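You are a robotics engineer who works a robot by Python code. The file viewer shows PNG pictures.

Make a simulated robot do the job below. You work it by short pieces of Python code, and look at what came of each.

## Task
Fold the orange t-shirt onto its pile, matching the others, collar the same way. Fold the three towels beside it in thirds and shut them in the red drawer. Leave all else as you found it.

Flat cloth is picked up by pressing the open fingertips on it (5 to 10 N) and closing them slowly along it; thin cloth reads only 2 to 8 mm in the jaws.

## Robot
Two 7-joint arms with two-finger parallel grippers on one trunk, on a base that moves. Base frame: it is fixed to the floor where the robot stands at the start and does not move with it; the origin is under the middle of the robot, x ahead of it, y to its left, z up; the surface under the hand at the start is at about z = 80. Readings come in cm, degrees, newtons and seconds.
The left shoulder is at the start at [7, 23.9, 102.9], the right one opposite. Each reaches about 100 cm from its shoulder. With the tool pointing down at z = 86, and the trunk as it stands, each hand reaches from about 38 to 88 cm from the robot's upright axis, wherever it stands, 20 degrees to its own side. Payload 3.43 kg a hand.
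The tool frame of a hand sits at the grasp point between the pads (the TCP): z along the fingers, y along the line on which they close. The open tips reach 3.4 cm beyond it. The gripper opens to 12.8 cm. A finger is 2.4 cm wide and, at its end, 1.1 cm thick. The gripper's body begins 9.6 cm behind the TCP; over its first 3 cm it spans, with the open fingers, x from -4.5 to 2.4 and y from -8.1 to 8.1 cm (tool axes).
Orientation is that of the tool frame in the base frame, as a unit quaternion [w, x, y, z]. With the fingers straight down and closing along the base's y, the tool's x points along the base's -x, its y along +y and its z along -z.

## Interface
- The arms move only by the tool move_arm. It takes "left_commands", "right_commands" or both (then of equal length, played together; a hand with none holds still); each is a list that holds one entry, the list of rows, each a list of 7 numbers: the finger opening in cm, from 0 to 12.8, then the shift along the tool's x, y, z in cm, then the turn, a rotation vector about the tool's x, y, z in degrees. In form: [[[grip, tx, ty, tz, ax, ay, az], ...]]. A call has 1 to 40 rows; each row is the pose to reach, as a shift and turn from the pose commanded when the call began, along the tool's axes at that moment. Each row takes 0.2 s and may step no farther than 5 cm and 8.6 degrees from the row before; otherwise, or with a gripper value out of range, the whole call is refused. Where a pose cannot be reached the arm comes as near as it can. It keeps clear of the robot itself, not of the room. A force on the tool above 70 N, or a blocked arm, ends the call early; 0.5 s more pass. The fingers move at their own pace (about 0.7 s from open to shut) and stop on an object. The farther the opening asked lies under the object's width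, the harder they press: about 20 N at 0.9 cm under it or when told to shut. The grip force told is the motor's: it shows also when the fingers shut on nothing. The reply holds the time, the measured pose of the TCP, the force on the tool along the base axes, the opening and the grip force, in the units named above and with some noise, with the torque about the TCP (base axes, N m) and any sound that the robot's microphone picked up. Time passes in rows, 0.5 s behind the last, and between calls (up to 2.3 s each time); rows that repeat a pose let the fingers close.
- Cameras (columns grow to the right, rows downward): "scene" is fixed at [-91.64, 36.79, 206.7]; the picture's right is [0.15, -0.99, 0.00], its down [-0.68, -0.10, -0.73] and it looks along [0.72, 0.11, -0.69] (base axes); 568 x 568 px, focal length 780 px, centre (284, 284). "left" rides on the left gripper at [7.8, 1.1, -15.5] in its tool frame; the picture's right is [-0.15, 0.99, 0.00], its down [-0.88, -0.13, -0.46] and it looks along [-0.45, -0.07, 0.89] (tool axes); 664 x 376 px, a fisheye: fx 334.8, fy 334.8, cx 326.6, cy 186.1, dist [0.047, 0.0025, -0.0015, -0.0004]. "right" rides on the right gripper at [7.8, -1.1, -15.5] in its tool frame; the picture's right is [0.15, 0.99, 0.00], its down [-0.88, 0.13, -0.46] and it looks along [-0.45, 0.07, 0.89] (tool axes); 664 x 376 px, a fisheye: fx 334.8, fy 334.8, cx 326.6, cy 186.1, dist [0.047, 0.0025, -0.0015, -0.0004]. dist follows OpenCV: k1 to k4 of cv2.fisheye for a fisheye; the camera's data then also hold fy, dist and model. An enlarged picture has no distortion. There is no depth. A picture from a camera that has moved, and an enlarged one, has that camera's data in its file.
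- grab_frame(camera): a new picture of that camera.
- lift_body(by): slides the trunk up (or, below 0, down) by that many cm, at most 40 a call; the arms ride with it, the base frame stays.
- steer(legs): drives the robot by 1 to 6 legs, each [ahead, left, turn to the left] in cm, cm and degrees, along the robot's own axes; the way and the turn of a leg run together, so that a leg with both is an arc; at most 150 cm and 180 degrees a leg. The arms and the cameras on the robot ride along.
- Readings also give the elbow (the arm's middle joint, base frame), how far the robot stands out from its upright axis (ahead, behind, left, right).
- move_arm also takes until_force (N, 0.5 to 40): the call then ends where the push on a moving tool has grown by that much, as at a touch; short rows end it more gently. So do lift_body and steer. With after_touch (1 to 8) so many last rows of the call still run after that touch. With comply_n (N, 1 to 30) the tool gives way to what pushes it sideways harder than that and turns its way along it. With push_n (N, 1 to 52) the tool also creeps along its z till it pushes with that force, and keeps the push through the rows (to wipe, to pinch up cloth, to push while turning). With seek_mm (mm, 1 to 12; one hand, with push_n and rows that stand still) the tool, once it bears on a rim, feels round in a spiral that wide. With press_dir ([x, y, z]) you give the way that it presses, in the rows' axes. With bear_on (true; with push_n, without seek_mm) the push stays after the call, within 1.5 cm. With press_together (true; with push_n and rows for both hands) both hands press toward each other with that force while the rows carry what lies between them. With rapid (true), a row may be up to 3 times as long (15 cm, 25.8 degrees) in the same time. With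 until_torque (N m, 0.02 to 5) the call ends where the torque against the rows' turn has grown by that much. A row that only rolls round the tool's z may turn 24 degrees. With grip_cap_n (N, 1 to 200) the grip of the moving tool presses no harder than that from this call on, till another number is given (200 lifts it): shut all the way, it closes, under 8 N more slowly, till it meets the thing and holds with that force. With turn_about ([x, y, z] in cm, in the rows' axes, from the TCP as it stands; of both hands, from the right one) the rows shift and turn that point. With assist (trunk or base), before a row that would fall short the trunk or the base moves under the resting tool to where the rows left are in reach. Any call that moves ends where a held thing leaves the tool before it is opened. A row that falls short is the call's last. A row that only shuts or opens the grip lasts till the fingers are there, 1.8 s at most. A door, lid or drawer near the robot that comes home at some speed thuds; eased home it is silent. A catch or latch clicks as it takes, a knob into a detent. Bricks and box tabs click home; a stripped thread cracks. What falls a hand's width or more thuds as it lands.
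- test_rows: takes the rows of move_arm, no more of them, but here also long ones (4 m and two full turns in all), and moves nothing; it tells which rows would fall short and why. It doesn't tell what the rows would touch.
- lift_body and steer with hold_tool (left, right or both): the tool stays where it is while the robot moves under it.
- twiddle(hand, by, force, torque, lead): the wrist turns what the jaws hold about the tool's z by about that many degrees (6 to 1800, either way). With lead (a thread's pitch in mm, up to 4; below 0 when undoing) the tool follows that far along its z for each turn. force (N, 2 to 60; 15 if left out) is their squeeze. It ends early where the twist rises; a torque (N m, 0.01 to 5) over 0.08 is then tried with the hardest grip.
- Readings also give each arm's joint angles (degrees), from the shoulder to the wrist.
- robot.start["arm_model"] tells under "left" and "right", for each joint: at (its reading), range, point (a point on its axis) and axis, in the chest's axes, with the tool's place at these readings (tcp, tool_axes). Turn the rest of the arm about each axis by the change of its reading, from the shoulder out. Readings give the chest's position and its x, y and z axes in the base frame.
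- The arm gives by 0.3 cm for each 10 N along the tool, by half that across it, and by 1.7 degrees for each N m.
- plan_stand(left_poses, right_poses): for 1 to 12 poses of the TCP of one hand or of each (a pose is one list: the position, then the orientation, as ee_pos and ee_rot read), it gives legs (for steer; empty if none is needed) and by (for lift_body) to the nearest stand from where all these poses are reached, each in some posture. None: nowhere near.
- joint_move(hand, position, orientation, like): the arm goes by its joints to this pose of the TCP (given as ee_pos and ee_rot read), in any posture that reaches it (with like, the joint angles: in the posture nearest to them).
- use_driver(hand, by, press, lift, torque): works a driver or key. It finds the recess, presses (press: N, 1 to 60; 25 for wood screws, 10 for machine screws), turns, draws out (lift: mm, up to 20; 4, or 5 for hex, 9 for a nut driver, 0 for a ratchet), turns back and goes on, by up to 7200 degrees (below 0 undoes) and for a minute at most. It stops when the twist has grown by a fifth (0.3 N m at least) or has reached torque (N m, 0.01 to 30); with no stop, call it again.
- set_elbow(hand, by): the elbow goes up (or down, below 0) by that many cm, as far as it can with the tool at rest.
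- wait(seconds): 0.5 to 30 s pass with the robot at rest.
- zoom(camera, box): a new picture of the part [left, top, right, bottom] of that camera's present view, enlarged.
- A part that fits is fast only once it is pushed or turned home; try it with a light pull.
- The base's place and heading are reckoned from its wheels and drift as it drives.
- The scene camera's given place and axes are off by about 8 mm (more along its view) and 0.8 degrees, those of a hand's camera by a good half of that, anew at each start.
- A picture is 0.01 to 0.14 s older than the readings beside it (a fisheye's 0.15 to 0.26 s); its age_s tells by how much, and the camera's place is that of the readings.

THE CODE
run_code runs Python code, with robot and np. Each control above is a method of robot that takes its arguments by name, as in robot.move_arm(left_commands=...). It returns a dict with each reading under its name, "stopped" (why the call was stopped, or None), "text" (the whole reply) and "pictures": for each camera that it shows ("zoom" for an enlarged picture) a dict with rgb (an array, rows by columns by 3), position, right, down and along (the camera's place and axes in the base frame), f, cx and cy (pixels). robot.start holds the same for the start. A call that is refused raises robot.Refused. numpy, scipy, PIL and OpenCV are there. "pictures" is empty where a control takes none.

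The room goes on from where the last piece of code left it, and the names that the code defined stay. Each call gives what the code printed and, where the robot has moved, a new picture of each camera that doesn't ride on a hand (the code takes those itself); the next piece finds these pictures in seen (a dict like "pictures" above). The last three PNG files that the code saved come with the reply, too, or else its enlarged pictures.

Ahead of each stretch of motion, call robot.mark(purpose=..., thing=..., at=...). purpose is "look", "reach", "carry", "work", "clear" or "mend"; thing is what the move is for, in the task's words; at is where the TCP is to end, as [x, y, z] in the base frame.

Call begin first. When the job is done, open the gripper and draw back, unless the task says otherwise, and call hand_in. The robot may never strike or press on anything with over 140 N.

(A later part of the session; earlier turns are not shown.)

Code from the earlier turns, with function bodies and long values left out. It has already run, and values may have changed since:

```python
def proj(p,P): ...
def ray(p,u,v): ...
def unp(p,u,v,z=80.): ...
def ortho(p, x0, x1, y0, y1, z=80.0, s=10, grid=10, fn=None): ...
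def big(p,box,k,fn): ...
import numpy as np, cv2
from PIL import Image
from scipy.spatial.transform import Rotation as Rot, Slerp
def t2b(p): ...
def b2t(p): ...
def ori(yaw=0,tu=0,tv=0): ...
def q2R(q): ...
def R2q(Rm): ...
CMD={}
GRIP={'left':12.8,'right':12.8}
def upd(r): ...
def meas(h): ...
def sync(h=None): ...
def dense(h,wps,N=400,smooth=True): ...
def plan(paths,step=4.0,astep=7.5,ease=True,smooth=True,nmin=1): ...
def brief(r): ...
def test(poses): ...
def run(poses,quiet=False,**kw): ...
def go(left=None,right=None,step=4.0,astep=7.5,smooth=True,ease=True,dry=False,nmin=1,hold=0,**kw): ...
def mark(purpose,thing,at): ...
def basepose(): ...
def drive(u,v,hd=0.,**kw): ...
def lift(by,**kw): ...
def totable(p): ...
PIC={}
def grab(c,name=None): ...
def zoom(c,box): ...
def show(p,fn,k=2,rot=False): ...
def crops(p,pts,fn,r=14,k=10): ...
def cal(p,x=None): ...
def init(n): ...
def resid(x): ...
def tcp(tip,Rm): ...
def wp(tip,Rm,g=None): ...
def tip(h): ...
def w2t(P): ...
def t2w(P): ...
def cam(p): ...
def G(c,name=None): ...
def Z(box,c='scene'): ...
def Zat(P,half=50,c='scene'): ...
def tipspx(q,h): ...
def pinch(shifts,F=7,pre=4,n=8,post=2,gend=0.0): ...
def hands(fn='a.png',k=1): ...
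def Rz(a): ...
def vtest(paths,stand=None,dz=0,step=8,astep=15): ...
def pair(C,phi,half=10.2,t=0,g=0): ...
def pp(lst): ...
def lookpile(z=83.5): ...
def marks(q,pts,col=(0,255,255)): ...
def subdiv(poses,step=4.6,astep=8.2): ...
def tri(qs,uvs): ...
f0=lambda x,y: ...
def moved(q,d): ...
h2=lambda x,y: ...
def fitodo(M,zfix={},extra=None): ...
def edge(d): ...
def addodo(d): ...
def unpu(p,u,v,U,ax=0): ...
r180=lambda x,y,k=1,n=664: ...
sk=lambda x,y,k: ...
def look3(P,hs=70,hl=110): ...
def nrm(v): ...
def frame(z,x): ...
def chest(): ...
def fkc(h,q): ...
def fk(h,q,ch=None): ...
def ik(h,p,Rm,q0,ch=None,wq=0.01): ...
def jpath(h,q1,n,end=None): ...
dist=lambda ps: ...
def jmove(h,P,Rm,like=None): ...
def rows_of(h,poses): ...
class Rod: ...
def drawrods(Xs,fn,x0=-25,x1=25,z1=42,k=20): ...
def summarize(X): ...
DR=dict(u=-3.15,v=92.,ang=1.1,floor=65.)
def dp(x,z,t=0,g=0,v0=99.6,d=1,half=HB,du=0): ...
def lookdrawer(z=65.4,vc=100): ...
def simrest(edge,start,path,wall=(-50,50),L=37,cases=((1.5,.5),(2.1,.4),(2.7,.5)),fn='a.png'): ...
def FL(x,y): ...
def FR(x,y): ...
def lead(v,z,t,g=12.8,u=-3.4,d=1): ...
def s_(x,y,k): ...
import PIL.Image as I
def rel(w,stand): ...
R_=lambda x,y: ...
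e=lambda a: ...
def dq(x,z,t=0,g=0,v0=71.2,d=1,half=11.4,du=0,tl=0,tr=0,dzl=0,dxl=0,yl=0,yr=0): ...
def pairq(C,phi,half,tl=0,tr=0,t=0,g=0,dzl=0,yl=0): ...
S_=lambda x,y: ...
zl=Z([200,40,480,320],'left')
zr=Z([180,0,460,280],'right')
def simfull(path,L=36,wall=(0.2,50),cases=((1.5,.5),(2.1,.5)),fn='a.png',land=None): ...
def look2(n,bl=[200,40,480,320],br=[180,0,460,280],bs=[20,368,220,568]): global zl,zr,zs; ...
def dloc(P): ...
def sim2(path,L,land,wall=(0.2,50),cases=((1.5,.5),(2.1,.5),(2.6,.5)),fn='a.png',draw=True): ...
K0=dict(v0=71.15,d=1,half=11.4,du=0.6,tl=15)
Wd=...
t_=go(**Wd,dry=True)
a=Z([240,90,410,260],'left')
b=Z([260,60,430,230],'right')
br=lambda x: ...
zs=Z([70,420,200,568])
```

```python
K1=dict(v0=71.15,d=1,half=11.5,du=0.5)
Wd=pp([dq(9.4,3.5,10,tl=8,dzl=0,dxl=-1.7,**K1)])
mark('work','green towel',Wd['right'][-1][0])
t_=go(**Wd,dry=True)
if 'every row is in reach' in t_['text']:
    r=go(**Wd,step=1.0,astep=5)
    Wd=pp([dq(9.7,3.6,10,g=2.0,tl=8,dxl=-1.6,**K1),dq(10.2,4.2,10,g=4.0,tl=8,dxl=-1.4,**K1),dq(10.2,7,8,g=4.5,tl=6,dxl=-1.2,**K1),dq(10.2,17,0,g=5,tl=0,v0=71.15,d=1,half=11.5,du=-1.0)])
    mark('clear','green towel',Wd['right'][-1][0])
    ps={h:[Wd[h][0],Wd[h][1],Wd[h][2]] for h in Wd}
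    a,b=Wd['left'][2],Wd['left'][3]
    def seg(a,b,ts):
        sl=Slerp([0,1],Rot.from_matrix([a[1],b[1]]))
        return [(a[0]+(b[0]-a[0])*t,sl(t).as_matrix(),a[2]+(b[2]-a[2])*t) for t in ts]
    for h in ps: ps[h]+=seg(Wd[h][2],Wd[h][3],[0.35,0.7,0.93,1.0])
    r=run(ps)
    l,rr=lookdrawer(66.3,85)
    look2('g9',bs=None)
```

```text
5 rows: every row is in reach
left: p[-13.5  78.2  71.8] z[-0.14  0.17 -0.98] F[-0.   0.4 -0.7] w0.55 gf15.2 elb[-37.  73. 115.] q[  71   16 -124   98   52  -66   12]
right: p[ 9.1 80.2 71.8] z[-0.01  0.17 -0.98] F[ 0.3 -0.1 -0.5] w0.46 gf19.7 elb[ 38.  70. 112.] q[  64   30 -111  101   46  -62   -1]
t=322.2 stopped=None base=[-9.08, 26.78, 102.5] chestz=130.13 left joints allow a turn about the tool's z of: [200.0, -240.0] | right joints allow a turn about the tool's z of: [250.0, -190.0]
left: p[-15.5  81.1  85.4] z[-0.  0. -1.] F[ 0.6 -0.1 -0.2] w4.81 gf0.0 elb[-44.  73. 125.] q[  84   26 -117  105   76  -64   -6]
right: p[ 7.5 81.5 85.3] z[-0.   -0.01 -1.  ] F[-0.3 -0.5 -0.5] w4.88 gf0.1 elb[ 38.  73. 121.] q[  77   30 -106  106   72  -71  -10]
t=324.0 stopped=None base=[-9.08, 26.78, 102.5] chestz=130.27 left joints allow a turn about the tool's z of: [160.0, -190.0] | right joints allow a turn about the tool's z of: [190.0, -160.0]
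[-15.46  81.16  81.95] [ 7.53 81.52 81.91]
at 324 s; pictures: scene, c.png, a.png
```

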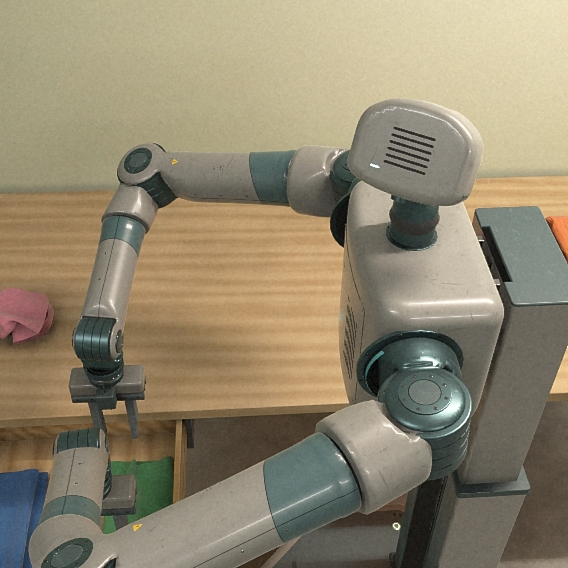

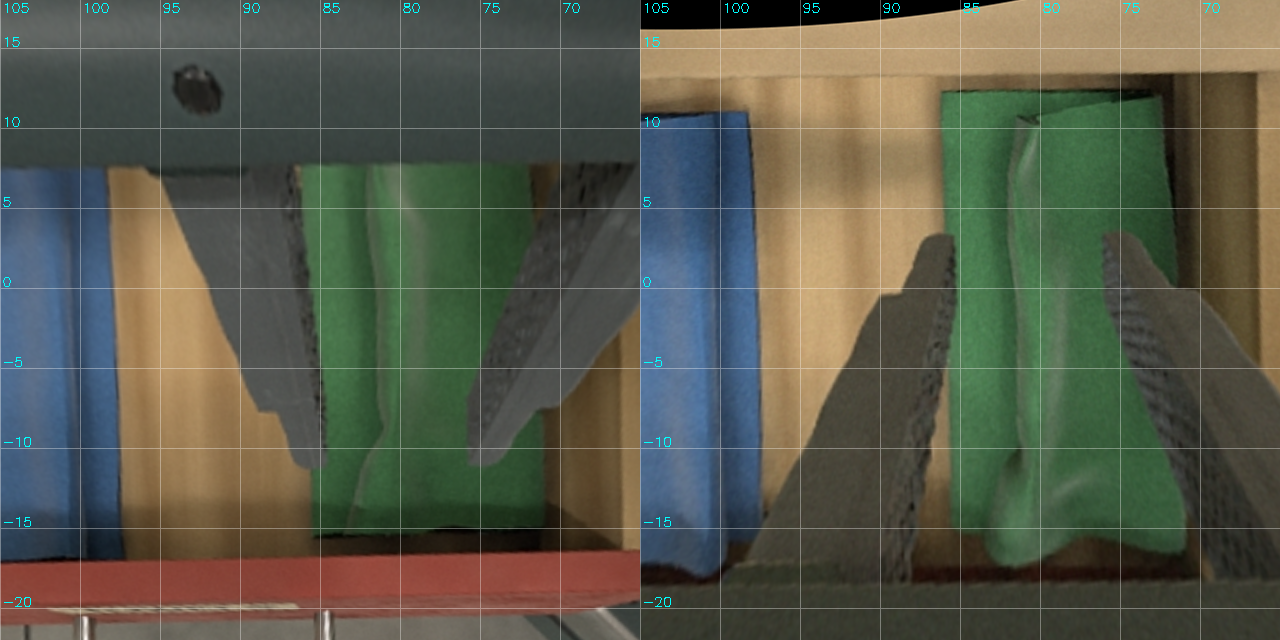

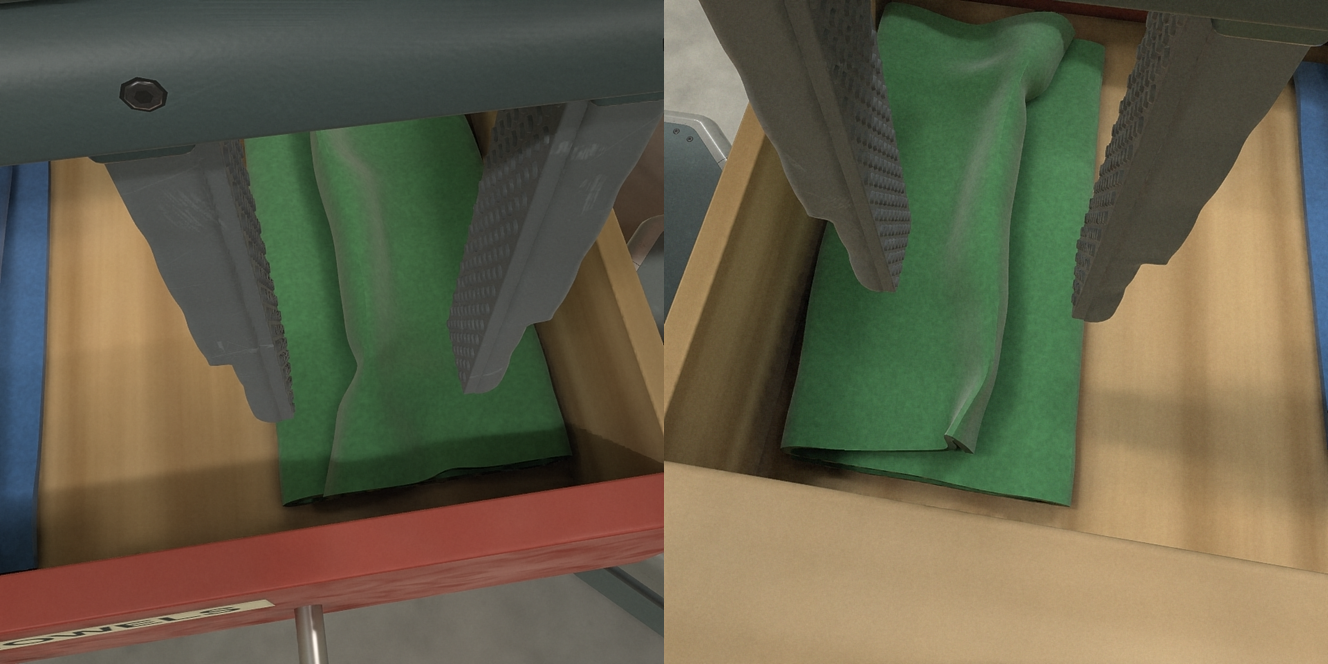

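```python
a=Z([270,75,400,205],'left'); b=Z([270,50,400,180],'right')
PIC['g9La']=a; PIC['g9Ra']=b
I.fromarray(br(np.hstack([a['rgb'][::-1,::-1],b['rgb'][::-1,::-1]]))).save('a.png')
c=Z([260,200,400,340],'right'); PIC['g9Rb']=c
d=Z([290,150,430,290],'left'); PIC['g9Lb']=d
I.fromarray(br(np.hstack([d['rgb'][::-1,::-1],c['rgb'][::-1,::-1]]))).save('b.png')
zs=Z([90,440,190,540]); show(zs,'c.png',1.4)
```

```text
at 324 s; pictures: a.png, b.png, c.png
```

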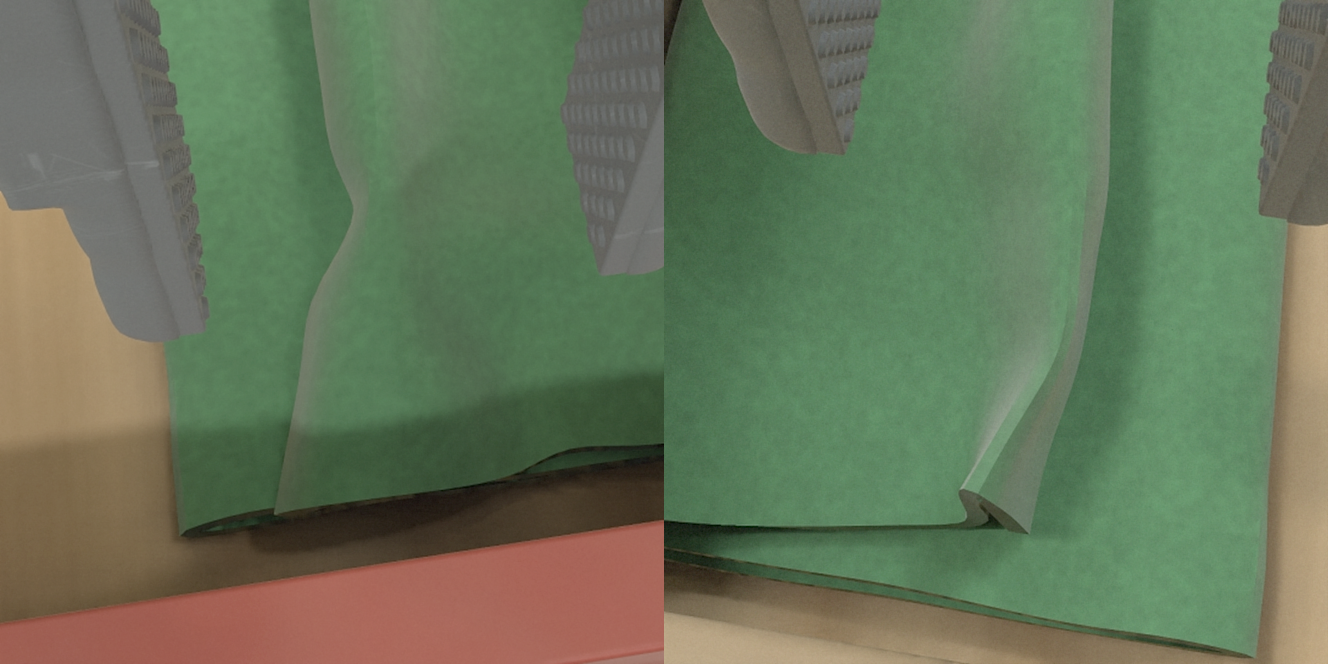

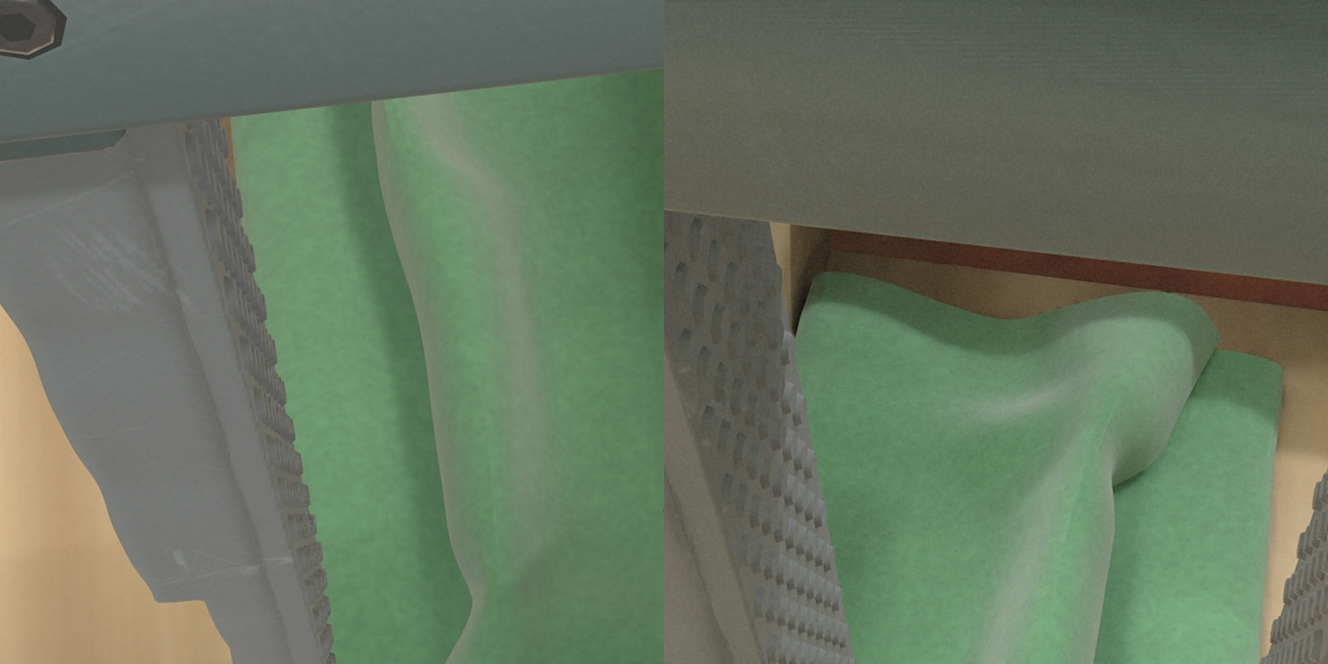

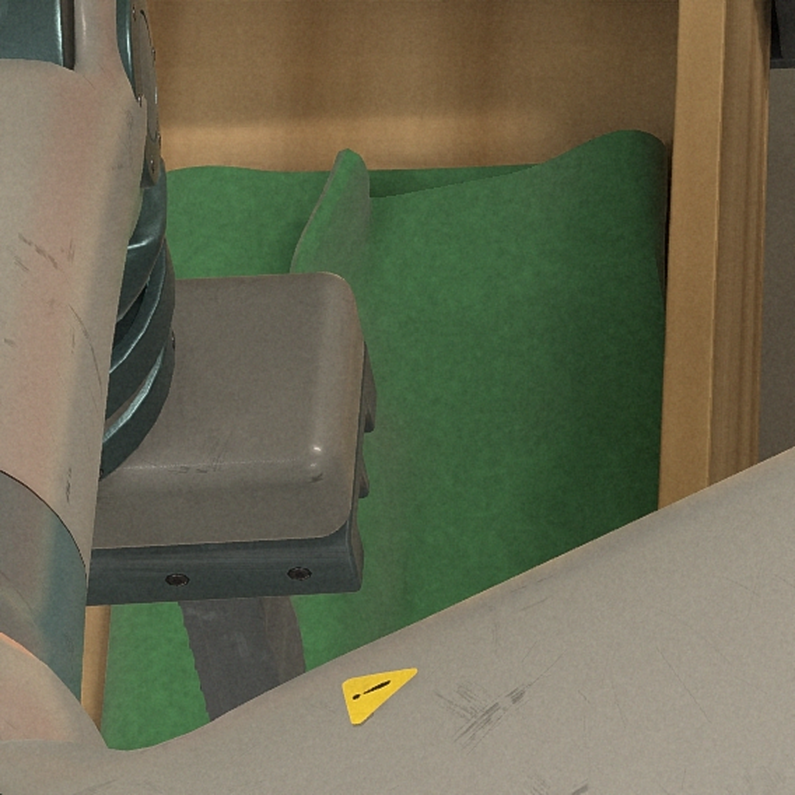

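```python
La,Ra,Lb,Rb=PIC['g9La'],PIC['g9Ra'],PIC['g9Lb'],PIC['g9Rb']
Q=lambda x,y:r180(x%664,y,1)
def T2(a,pa,b,pb):
    P,e=tri([a,b],[Q(*pa),Q(*pb)]); return dloc(P),round(float(e),2)
print('roll front',T2(La,(275,513),Rb,(1219,337)))
print('kink',T2(La,(353,210),Rb,(1113,480)))
print('fold1 left end',T2(La,(181,533),Rb,(1282,366)))
print('valley',T2(La,(515,475),Rb,(1015,320)))
# left long edge lies in a plane u=const
def onplane(p,q,U):
    best=None
    for z in np.arange(65,72,0.02):
        d=dloc(unp(p,*q,z))
        if best is None or abs(d[0]-U)<abs(best[0]-U): best=d
    return best
for q in [(822,272),(870,276),(950,308),(1015,320),(1080,307),(1170,292),(1200,305),(1219,337),(1216,350),(1260,357),(1282,366)]:
    print(q,onplane(Rb,Q(*q),-15.6))
zsS=zs
print('right pleat apex',tri([Ra,zs],[Q(965,490),sk(346,150,1.4)]))
for z in (66,66.4,67,68): print(z,'corner',dloc(unp(Ra,*Q(1029,533),z)),'foot',dloc(unp(Ra,*Q(958,524),z)),'apex',dloc(unp(Ra,*Q(965,490),z)),'ridge front',dloc(unp(Ra,*Q(1108,150),z)))
```

```text
roll front (array([-15.61,  12.6 ,   1.82]), 0.04)
kink (array([-9.4 , 10.09,  2.53]), 0.02)
fold1 left end (array([-15.54,  14.63,   0.97]), 0.06)
valley (array([-15.51,   6.99,   1.66]), 0.56)
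(822, 272) [-15.61   0.6    2.74]
(870, 276) [-15.6    2.07   2.8 ]
(950, 308) [-15.6    4.44   1.82]
(1015, 320) [-15.61   6.42   1.6 ]
(1080, 307) [-15.6    8.37   2.46]
(1170, 292) [-15.61  10.95   3.44]
(1200, 305) [-15.6   11.86   3.06]
(1219, 337) [-15.6   12.56   1.84]
(1216, 350) [-15.61  12.54   1.26]
(1260, 357) [-15.6   13.87   1.18]
(1282, 366) [-15.61  14.58   0.88]
right pleat apex (array([10.60682963, 80.53489341, 70.03294078]), np.float64(0.2423723413452272))
66 corner [10.45 10.01  1.  ] foot [10.5   8.56  1.  ] apex [9.82 8.59 1.  ] ridge front [ 2.02 10.53  1.  ]
66.4 corner [10.51 10.03  1.4 ] foot [10.55  8.59  1.4 ] apex [9.88 8.62 1.4 ] ridge front [ 2.17 10.54  1.4 ]
67 corner [10.59 10.05  2.  ] foot [10.63  8.63  2.  ] apex [9.97 8.66 2.  ] ridge front [ 2.4  10.55  2.  ]
68 corner [10.73 10.08  3.  ] foot [10.77  8.71  3.  ] apex [10.13  8.74  3.  ] ridge front [ 2.79 10.57  3.  ]
at 324 s; pictures: none, as the robot has not moved
```

```python
def fp(h,u,x,z,t=0,g=0,tilt=0,v0=71.15):
    A=Rz(DR['ang'])
    c=np.array([DR['u'],DR['v'],DR['floor']+z])+A@[u-DR['u'],v0+x-DR['v'],0]
    Rx=Rot.from_euler('x',t,degrees=True).as_matrix(); Ry=Rot.from_euler('y',tilt if h=='left' else -tilt,degrees=True).as_matrix()
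    return wp(c,A@Rx@Ry@ori(0 if h=='left' else 180),g)
print(dloc(unp(Ra,*Q(1040,385),68.1)),dloc(unp(Ra,*Q(1070,385),67)))
Lw=[fp('left',-12.3,11.3,8),fp('left',-11.8,11.4,4.3)]
Rw=[fp('right',7.3,11.0,8),fp('right',7.3,11.1,4.3)]
mark('mend','green towel',Rw[-1][0])
r=go(left=Lw,right=Rw,step=2.5)
look2('g10',bl=[230,60,430,260],br=[240,60,440,260],bs=None)
```

```text
[7.95 9.88 3.1 ] [ 7.61 10.44  2.  ]
left: p[-11.7  82.4  72.6] z[-0.  0. -1.] F[ 0.5 -0.   0.6] w0.0 gf13.7 elb[-38.  74. 116.] q[  72   17 -119   87   71  -57  -10]
right: p[ 7.5 82.5 72.6] z[-0.   -0.01 -1.  ] F[ 0.3 -0.5  0.2] w0.0 gf15.8 elb[ 35.  72. 113.] q[  66   25 -108   90   66  -63  -16]
t=325.9 stopped=None base=[-9.08, 26.78, 102.5] chestz=130.19 left joints allow a turn about the tool's z of: [160.0, -240.0] | right joints allow a turn about the tool's z of: [250.0, -160.0]
[-11.69  82.44  69.25] [ 7.51 82.45 69.22]
at 326 s; pictures: scene, a.png
```

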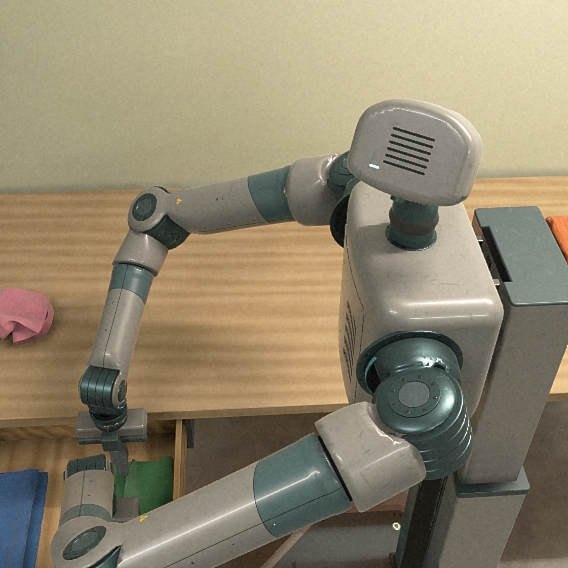

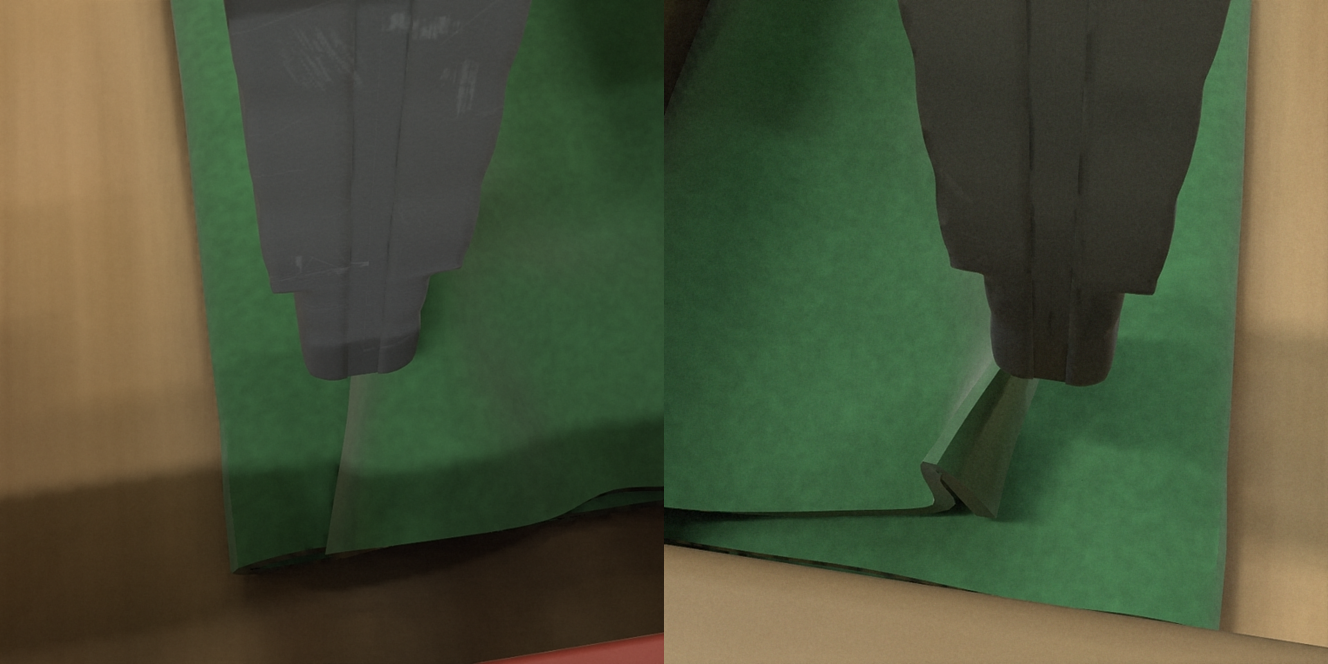

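```python
Lw=[fp('left',-11.8,x,z) for x,z in [(11.2,3.3),(10.2,2.7),(9.3,2.1),(8.9,1.65)]]
Rw=[fp('right',7.3,x,z) for x,z in [(10.7,3.2),(9.8,2.6),(9.0,2.0),(8.7,1.65)]]
mark('mend','green towel',Rw[-1][0])
r=go(left=Lw,right=Rw,step=0.6,until_force=5)
look2('g11',bl=[230,60,430,260],br=[240,60,440,260],bs=[90,440,190,540])
```

```text
left: p[-11.6  80.   70. ] z[-0.  0. -1.] F[0.2 0.8 1.2] w0.0 gf14.2 elb[-38.  73. 114.] q[  69   17 -120   88   67  -56   -7]
right: p[ 7.5 80.1 70.1] z[-0. -0. -1.] F[0.1 1.1 2.7] w0.0 gf15.7 elb[ 35.  71. 112.] q[  64   25 -110   91   62  -61  -12]
t=328.3 stopped=None base=[-9.08, 26.78, 102.5] chestz=130.18 left joints allow a turn about the tool's z of: [170.0, -240.0] | right joints allow a turn about the tool's z of: [250.0, -170.0]
[-11.63  80.01  66.61] [ 7.5  80.05 66.67]
at 328 s; pictures: scene, a.png, c.png
```

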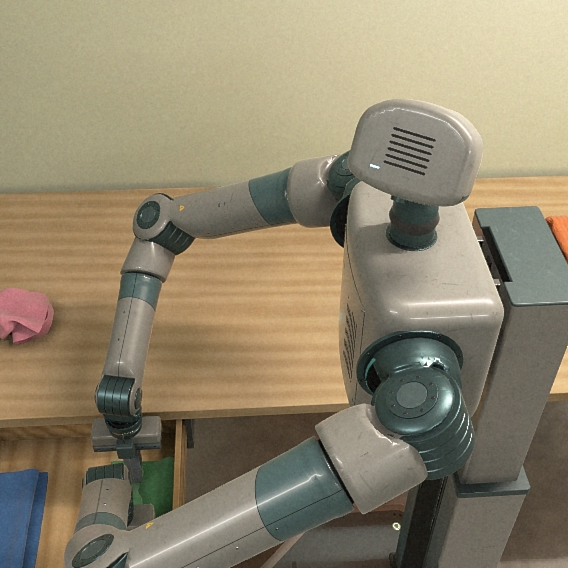

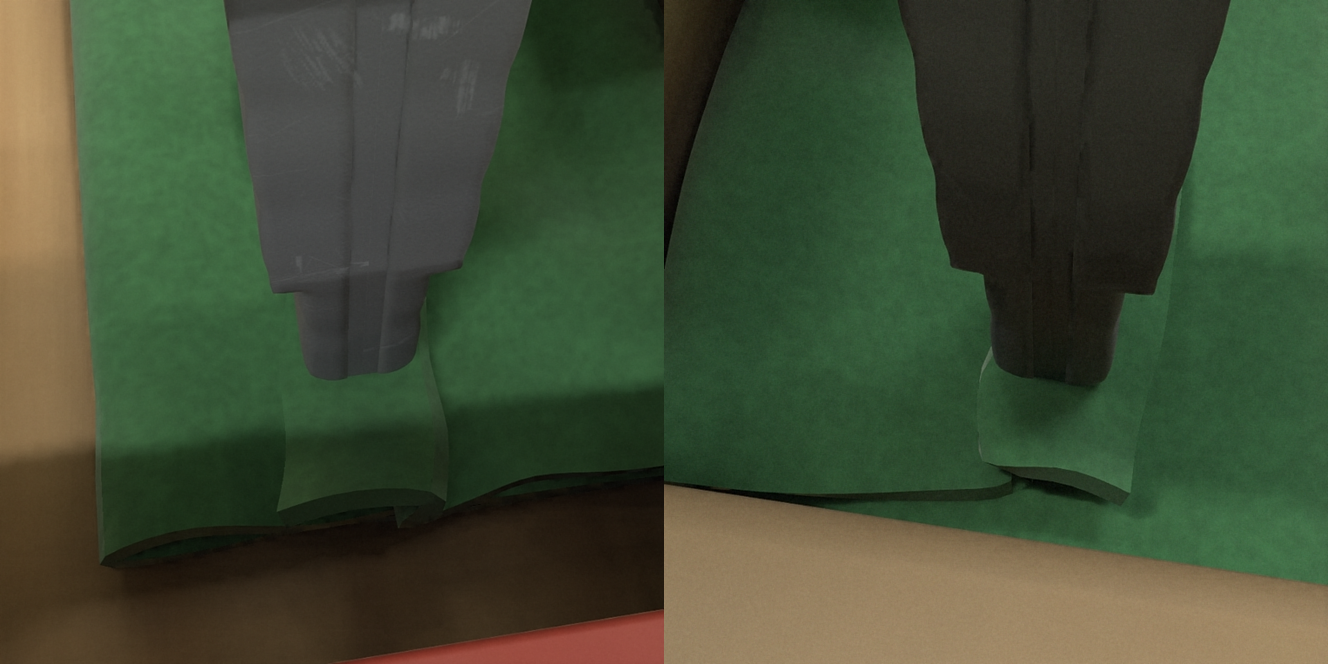

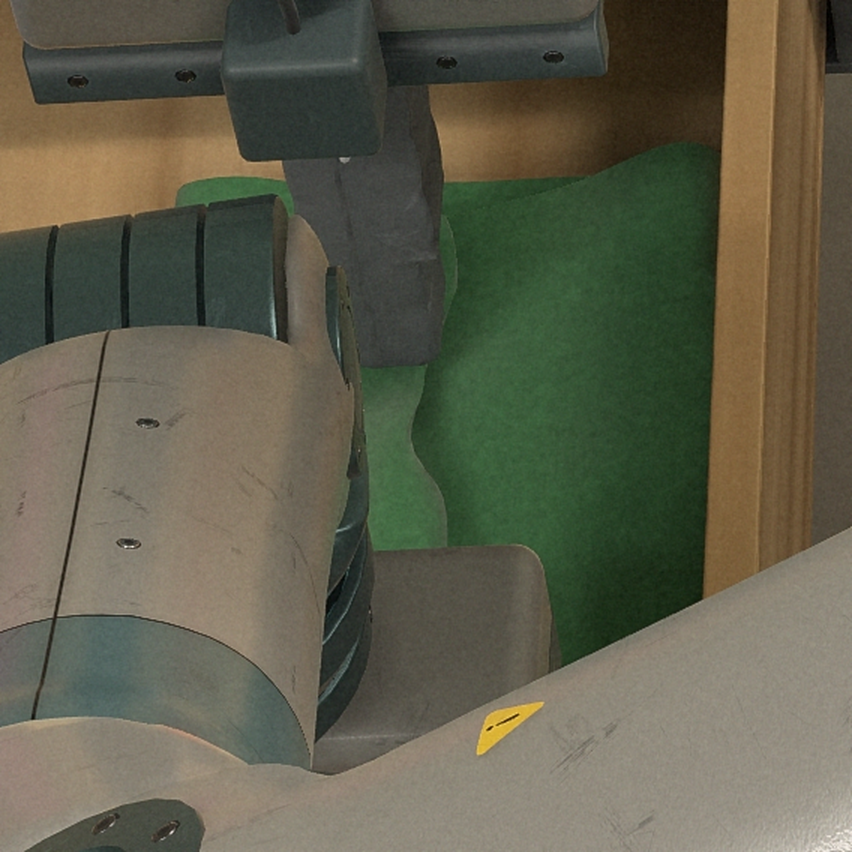

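```python
Lw=[fp('left',-11.8,x,z) for x,z in [(9.9,1.5),(11.0,1.25),(12.3,1.15)]]
Rw=[fp('right',u,x,z) for u,x,z in [(7.5,9.7,1.5),(7.8,10.7,1.25),(8.1,11.8,1.15)]]
mark('mend','green towel',Rw[-1][0])
r=go(left=Lw,right=Rw,step=0.5,until_force=7)
look2('g12',bl=[230,60,430,260],br=[240,60,440,260],bs=[90,440,190,540])
```

```text
left: p[-11.6  83.3  69.6] z[-0. -0. -1.] F[ 1.2 -1.7  3.3] w0.0 gf14.0 elb[-37.  73. 114.] q[  69   15 -118   80   72  -55  -14]
right: p[ 8.2 83.1 69.5] z[-0.   -0.01 -1.  ] F[-1.2 -1.6  1.2] w0.0 gf15.8 elb[ 35.  72. 112.] q[  64   24 -109   85   66  -60  -19]
t=330.4 stopped=None base=[-9.08, 26.78, 102.5] chestz=130.18 left joints allow a turn about the tool's z of: [160.0, -240.0] | right joints allow a turn about the tool's z of: [250.0, -160.0]
[-11.63  83.32  66.22] [ 8.22 83.06 66.14]
at 330 s; pictures: scene, a.png, c.png
```

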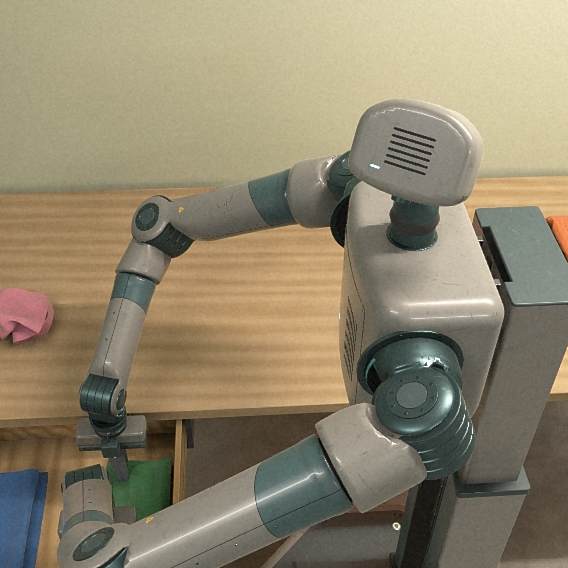

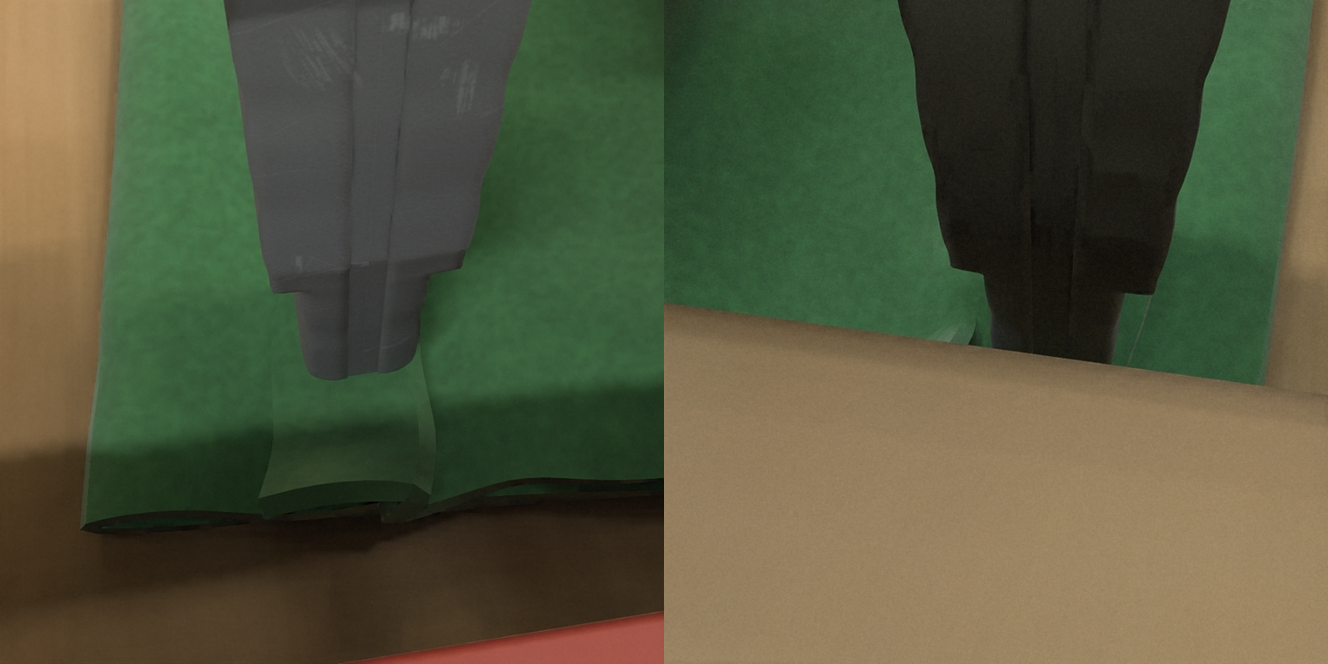

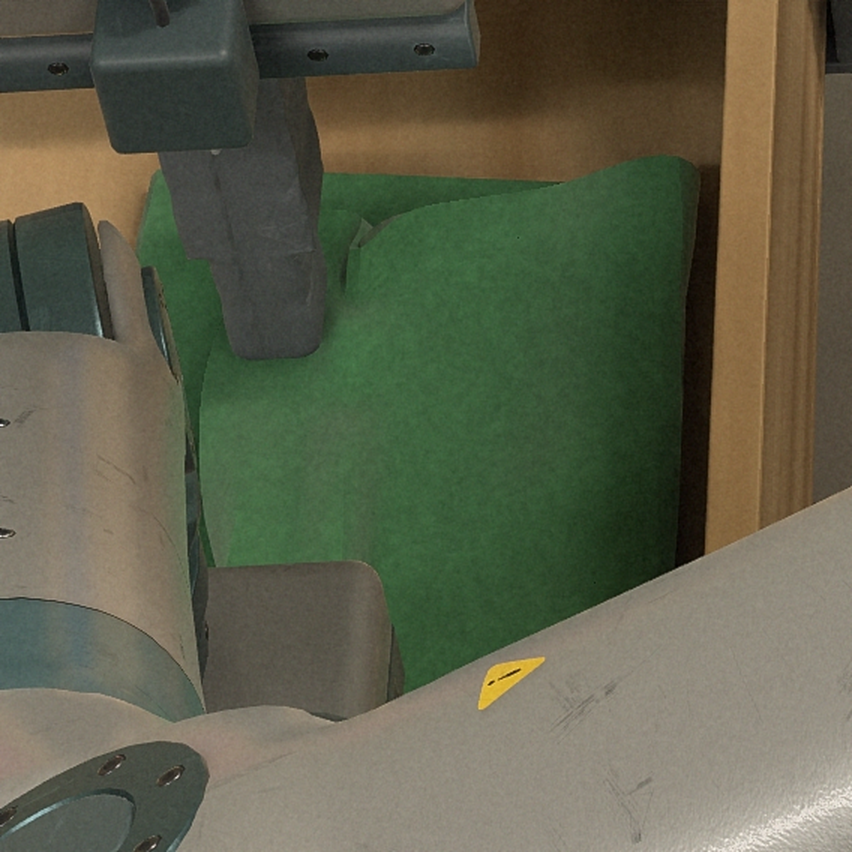

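```python
print('fold1 L',[dloc(unp(zl,*Q(*q),66)) for q in [(82,527),(100,350),(121,10)]])
print('hem L',[dloc(unp(zl,*Q(*q),66.5)) for q in [(259,497),(275,380)]],'Ztop',dloc(unp(zl,*Q(435,440),67)),'Zbot',dloc(unp(zl,*Q(381,520),66.3)))
print('fold1 R',[dloc(unp(zr,*Q(*q),66)) for q in [(1264,380),(1312,10)]],'hem R',dloc(unp(zr,*Q(1135,340),66.3)))
fl=G('left'); fr=G('right')
a=ortho(fl,-22,18,68,100,z=66.3,s=16,grid=5); b=ortho(fr,-22,18,68,100,z=66.3,s=16,grid=5)
Image.fromarray(br(np.hstack([a,b]))).save('c.png')
a=Z([130,40,450,300],'left'); show(a,'a.png',1.5,True); PIC['g12La']=a
```

```text
fold1 L [array([-15.  ,  17.87,   1.  ]), array([-11.58,  17.39,   1.  ]), array([-3.05, 16.54,  1.  ])]
hem L [array([-15.06,  14.57,   1.5 ]), array([-12.89,  14.02,   1.5 ])] Ztop [-14.63  11.29   2.  ] Zbot [-15.75  12.44   1.3 ]
fold1 R [array([ 8.78, 15.66,  1.  ]), array([-0.18, 16.29,  1.  ])] hem R [ 8.45 13.19  1.3 ]
at 330 s; pictures: c.png, a.png
```

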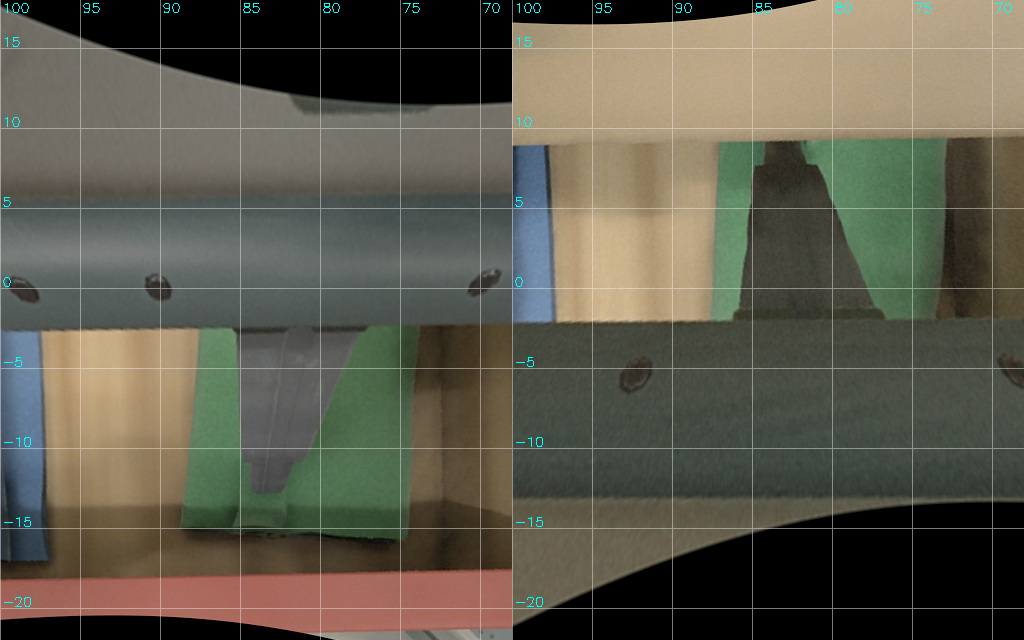

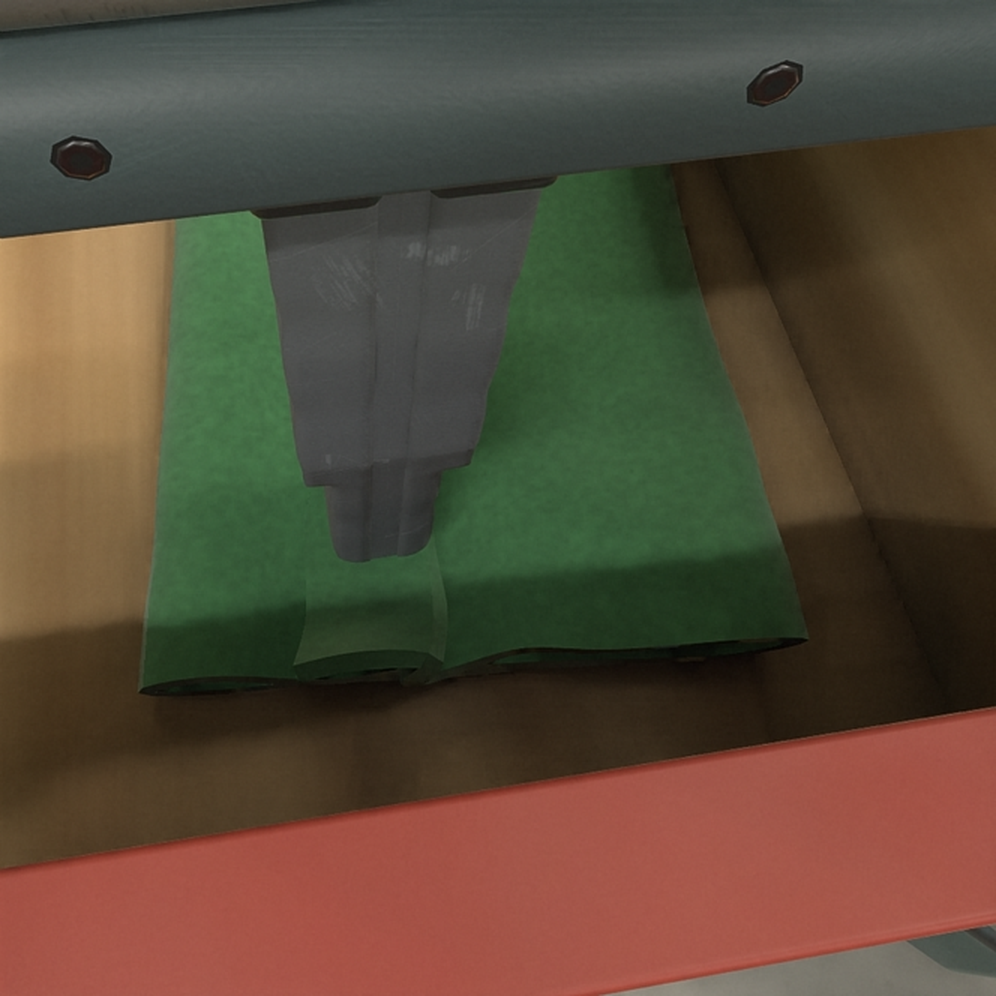

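```python
Lw=[fp('left',-12.0,9.1,1.15)]
Rw=[fp('right',8.1,11.0,1.15)]
mark('mend','green towel',Lw[-1][0])
r=go(left=Lw,right=Rw,step=0.5,until_force=8)
Lw=[fp('left',-12.0,9.1,2.6),fp('left',-12.8,8.3,4.2,g=2.9)]
Rw=[fp('right',8.1,11.0,2.6),fp('right',7.0,10.0,5.5,g=2.9)]
mark('mend','green towel',Lw[-1][0])
r=go(left=Lw,right=Rw,step=1.0)
look2('g13',bl=[200,50,440,290],br=[220,50,460,290],bs=[90,440,190,540])
```

```text
left: p[-11.8  80.3  69.6] z[ 0.  0. -1.] F[1.4 1.8 2.6] w0.0 gf14.3 elb[-38.  73. 114.] q[  69   17 -120   87   67  -55   -8]
right: p[ 8.2 82.4 69.5] z[-0. -0. -1.] F[-1.3  1.1  0.5] w0.0 gf15.8 elb[ 35.  71. 111.] q[  64   25 -109   86   65  -60  -17]
t=332.4 stopped=None base=[-9.08, 26.78, 102.5] chestz=130.13 left joints allow a turn about the tool's z of: [170.0, -240.0] | right joints allow a turn about the tool's z of: [250.0, -160.0]
left: p[-12.6  79.3  72.6] z[-0.  0. -1.] F[ 0.6  0.1 -0.2] w2.94 gf0.2 elb[-40.  73. 116.] q[  72   19 -119   93   67  -58   -5]
right: p[ 7.3 81.3 73.8] z[-0. -0. -1.] F[ 0.1  1.2 -0.3] w2.9 gf0.2 elb[ 36.  72. 114.] q[  67   26 -109   94   65  -64  -13]
t=334.0 stopped=None base=[-9.08, 26.78, 102.5] chestz=130.23 left joints allow a turn about the tool's z of: [170.0, -240.0] | right joints allow a turn about the tool's z of: [250.0, -170.0]
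[-12.6   79.33  69.18] [ 7.24 81.33 70.43]
at 334 s; pictures: scene, a.png, c.png
```

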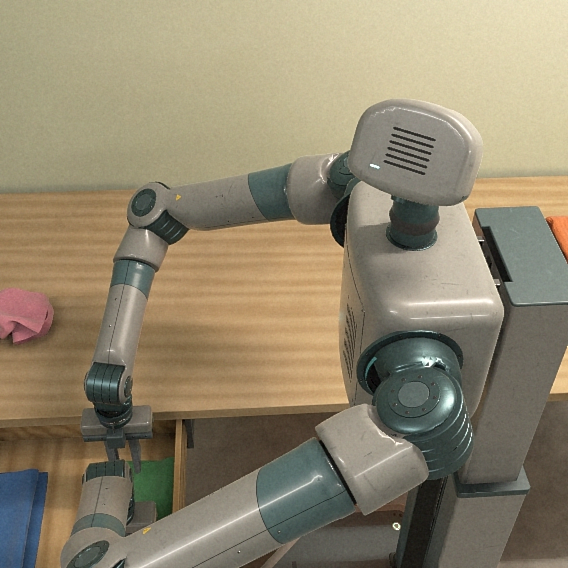

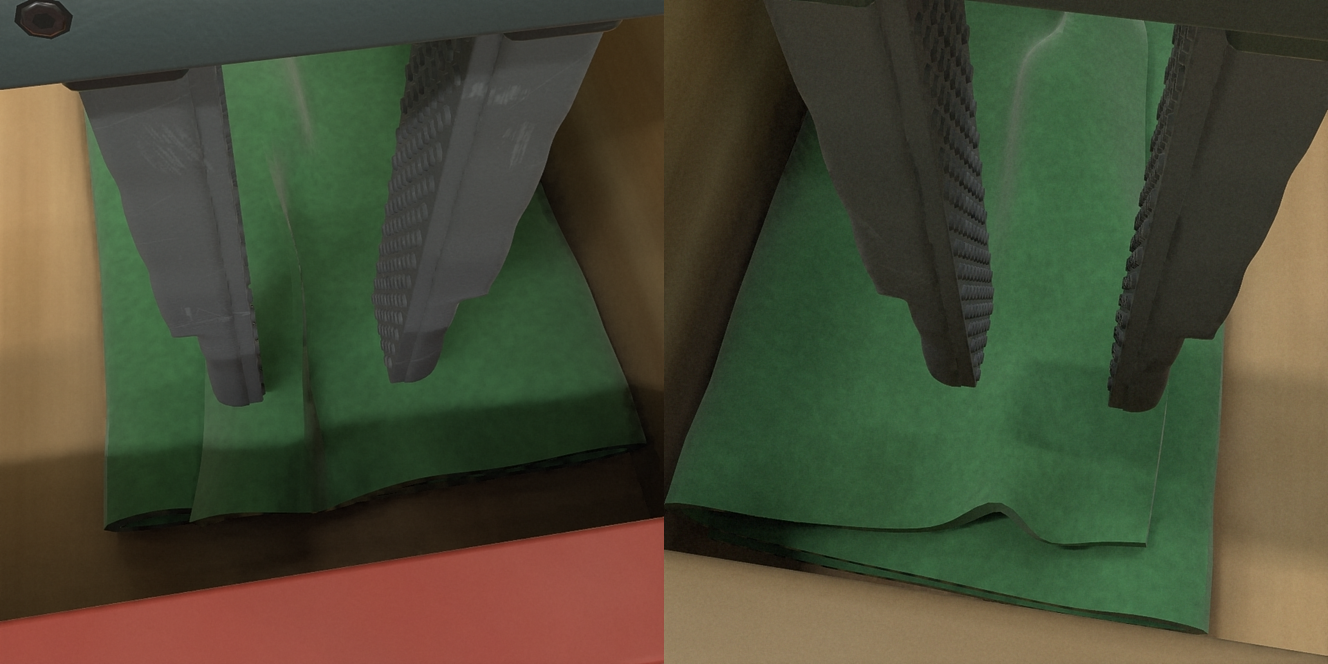

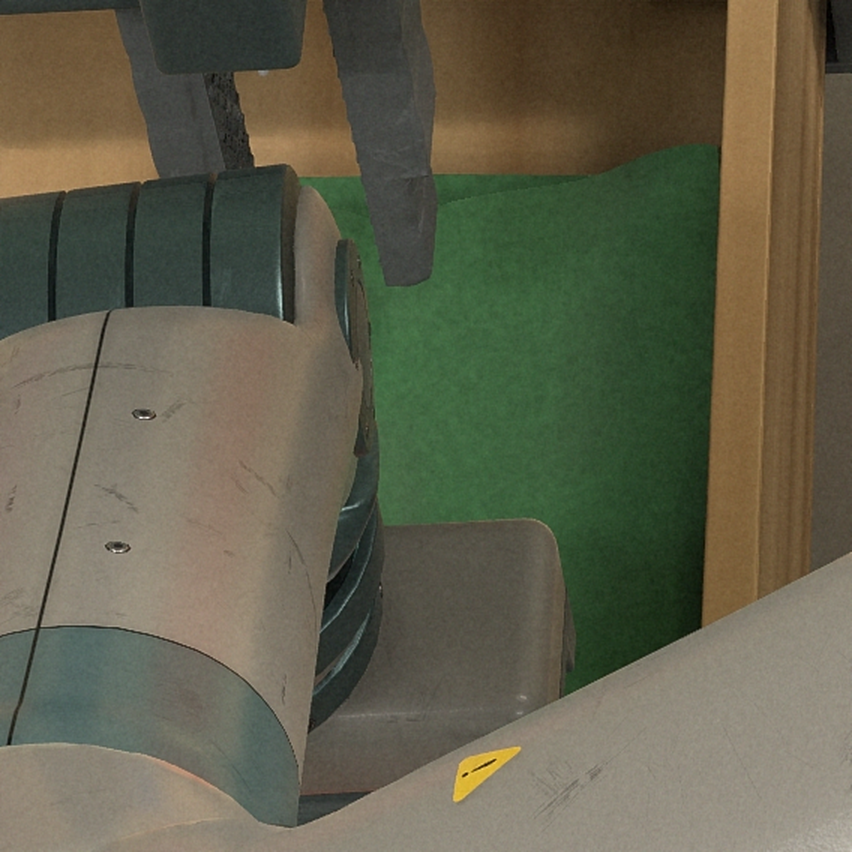

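```python
print('fold1 L',[dloc(unp(zl,*Q(*q),66)) for q in [(105,528),(85,120)]],'fold2',[dloc(unp(zl,*Q(*q),66.6)) for q in [(645,440),(543,185)]])
print('hem L',[dloc(unp(zl,*Q(*q),66.4)) for q in [(190,520),(205,385)]],'ridge',[dloc(unp(zl,*Q(*q),67.8)) for q in [(313,510),(305,400),(303,300),(280,180)]])
print('fold1 R',[dloc(unp(zr,*Q(*q),66)) for q in [(1208,632),(1225,340)]],'hem R',[dloc(unp(zr,*Q(*q),66.4)) for q in [(1146,545),(1164,420),(1146,170),(1145,30)]],'fold2',[dloc(unp(zr,*Q(*q),66.6)) for q in [(665,505),(805,115)]])
a=Z([270,90,380,200],'left'); I.fromarray(br(a['rgb'][::-1,::-1])).save('a.png')
```

```text
fold1 L [array([-15.65,  14.39,   1.  ]), array([-2.38, 14.56,  1.  ])] fold2 [array([-15.61,   0.17,   1.6 ]), array([-7.46,  0.66,  1.6 ])]
hem L [array([-15.86,  12.16,   1.4 ]), array([-12.3 ,  11.46,   1.4 ])] ridge [array([-16.37,   9.08,   2.8 ]), array([-13.61,   8.87,   2.8 ]), array([-10.81,   8.52,   2.8 ]), array([-6.89,  8.63,  2.8 ])]
fold1 R [array([12.31, 14.75,  1.  ]), array([ 4.34, 14.81,  1.  ])] hem R [array([10.52, 13.01,  1.4 ]), array([ 7.15, 13.2 ,  1.4 ]), array([-1.02, 11.99,  1.4 ]), array([-6.93, 11.43,  1.4 ])] fold2 [array([11.38,  0.59,  1.6 ]), array([-1.45,  0.74,  1.6 ])]
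at 334 s; pictures: a.png
```

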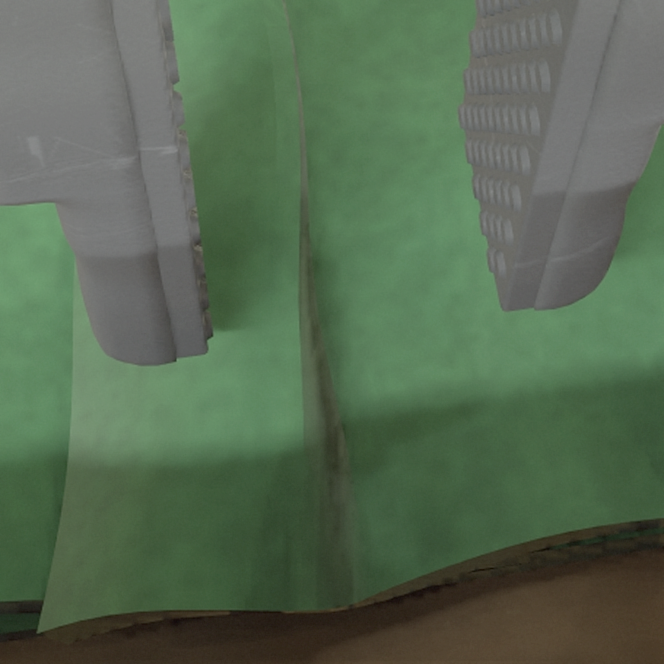

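```python
Lw=[fp('left',-12.2,8.65,2.6,g=3.0),fp('left',-12.0,8.65,1.0,g=3.0)]
mark('mend','green towel',Lw[-1][0])
r=go(left=Lw,step=0.8,until_force=5)
p,Rm=CMD['left']; n=7; dv=Rz(DR['ang'])@[0,1,0]
ps=[(p+dv*1.25*(i+1)/n,Rm,3.0+2.5*(i+1)/n) for i in range(n)]+[(p+dv*1.25,Rm,5.5)]
r=run({'left':ps})
look2('g14',bl=[200,50,440,290],br=[220,50,460,290],bs=None)
```

```text
left: p[-11.8  79.7  69.5] z[-0.  0. -1.] F[ 0.  -0.4  3. ] w2.94 gf0.2 elb[-38.  73. 114.] q[  69   17 -120   87   67  -55   -7]
right: p[ 7.2 81.3 73.8] z[-0.   -0.01 -1.  ] F[ 0.1  0.9 -0.4] w2.9 gf0.1 elb[ 36.  72. 114.] q[  67   26 -109   94   65  -64  -13]
t=335.9 stopped=None base=[-9.08, 26.78, 102.5] chestz=130.3 left joints allow a turn about the tool's z of: [170.0, -240.0]
left: p[-11.8  80.9  69.4] z[-0.  0. -1.] F[-0.  -1.2  1.6] w5.52 gf0.5 elb[-38.  73. 114.] q[  69   16 -119   85   68  -55   -9]
right: p[ 7.2 81.3 73.8] z[-0.   -0.01 -1.  ] F[ 0.3  1.1 -0.2] w2.9 gf0.1 elb[ 36.  72. 114.] q[  67   26 -109   94   65  -64  -13]
t=337.6 stopped=None base=[-9.08, 26.78, 102.5] chestz=130.29 left joints allow a turn about the tool's z of: [170.0, -240.0]
[-11.83  80.91  66.01] [ 7.23 81.31 70.43]
at 338 s; pictures: scene, a.png
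```

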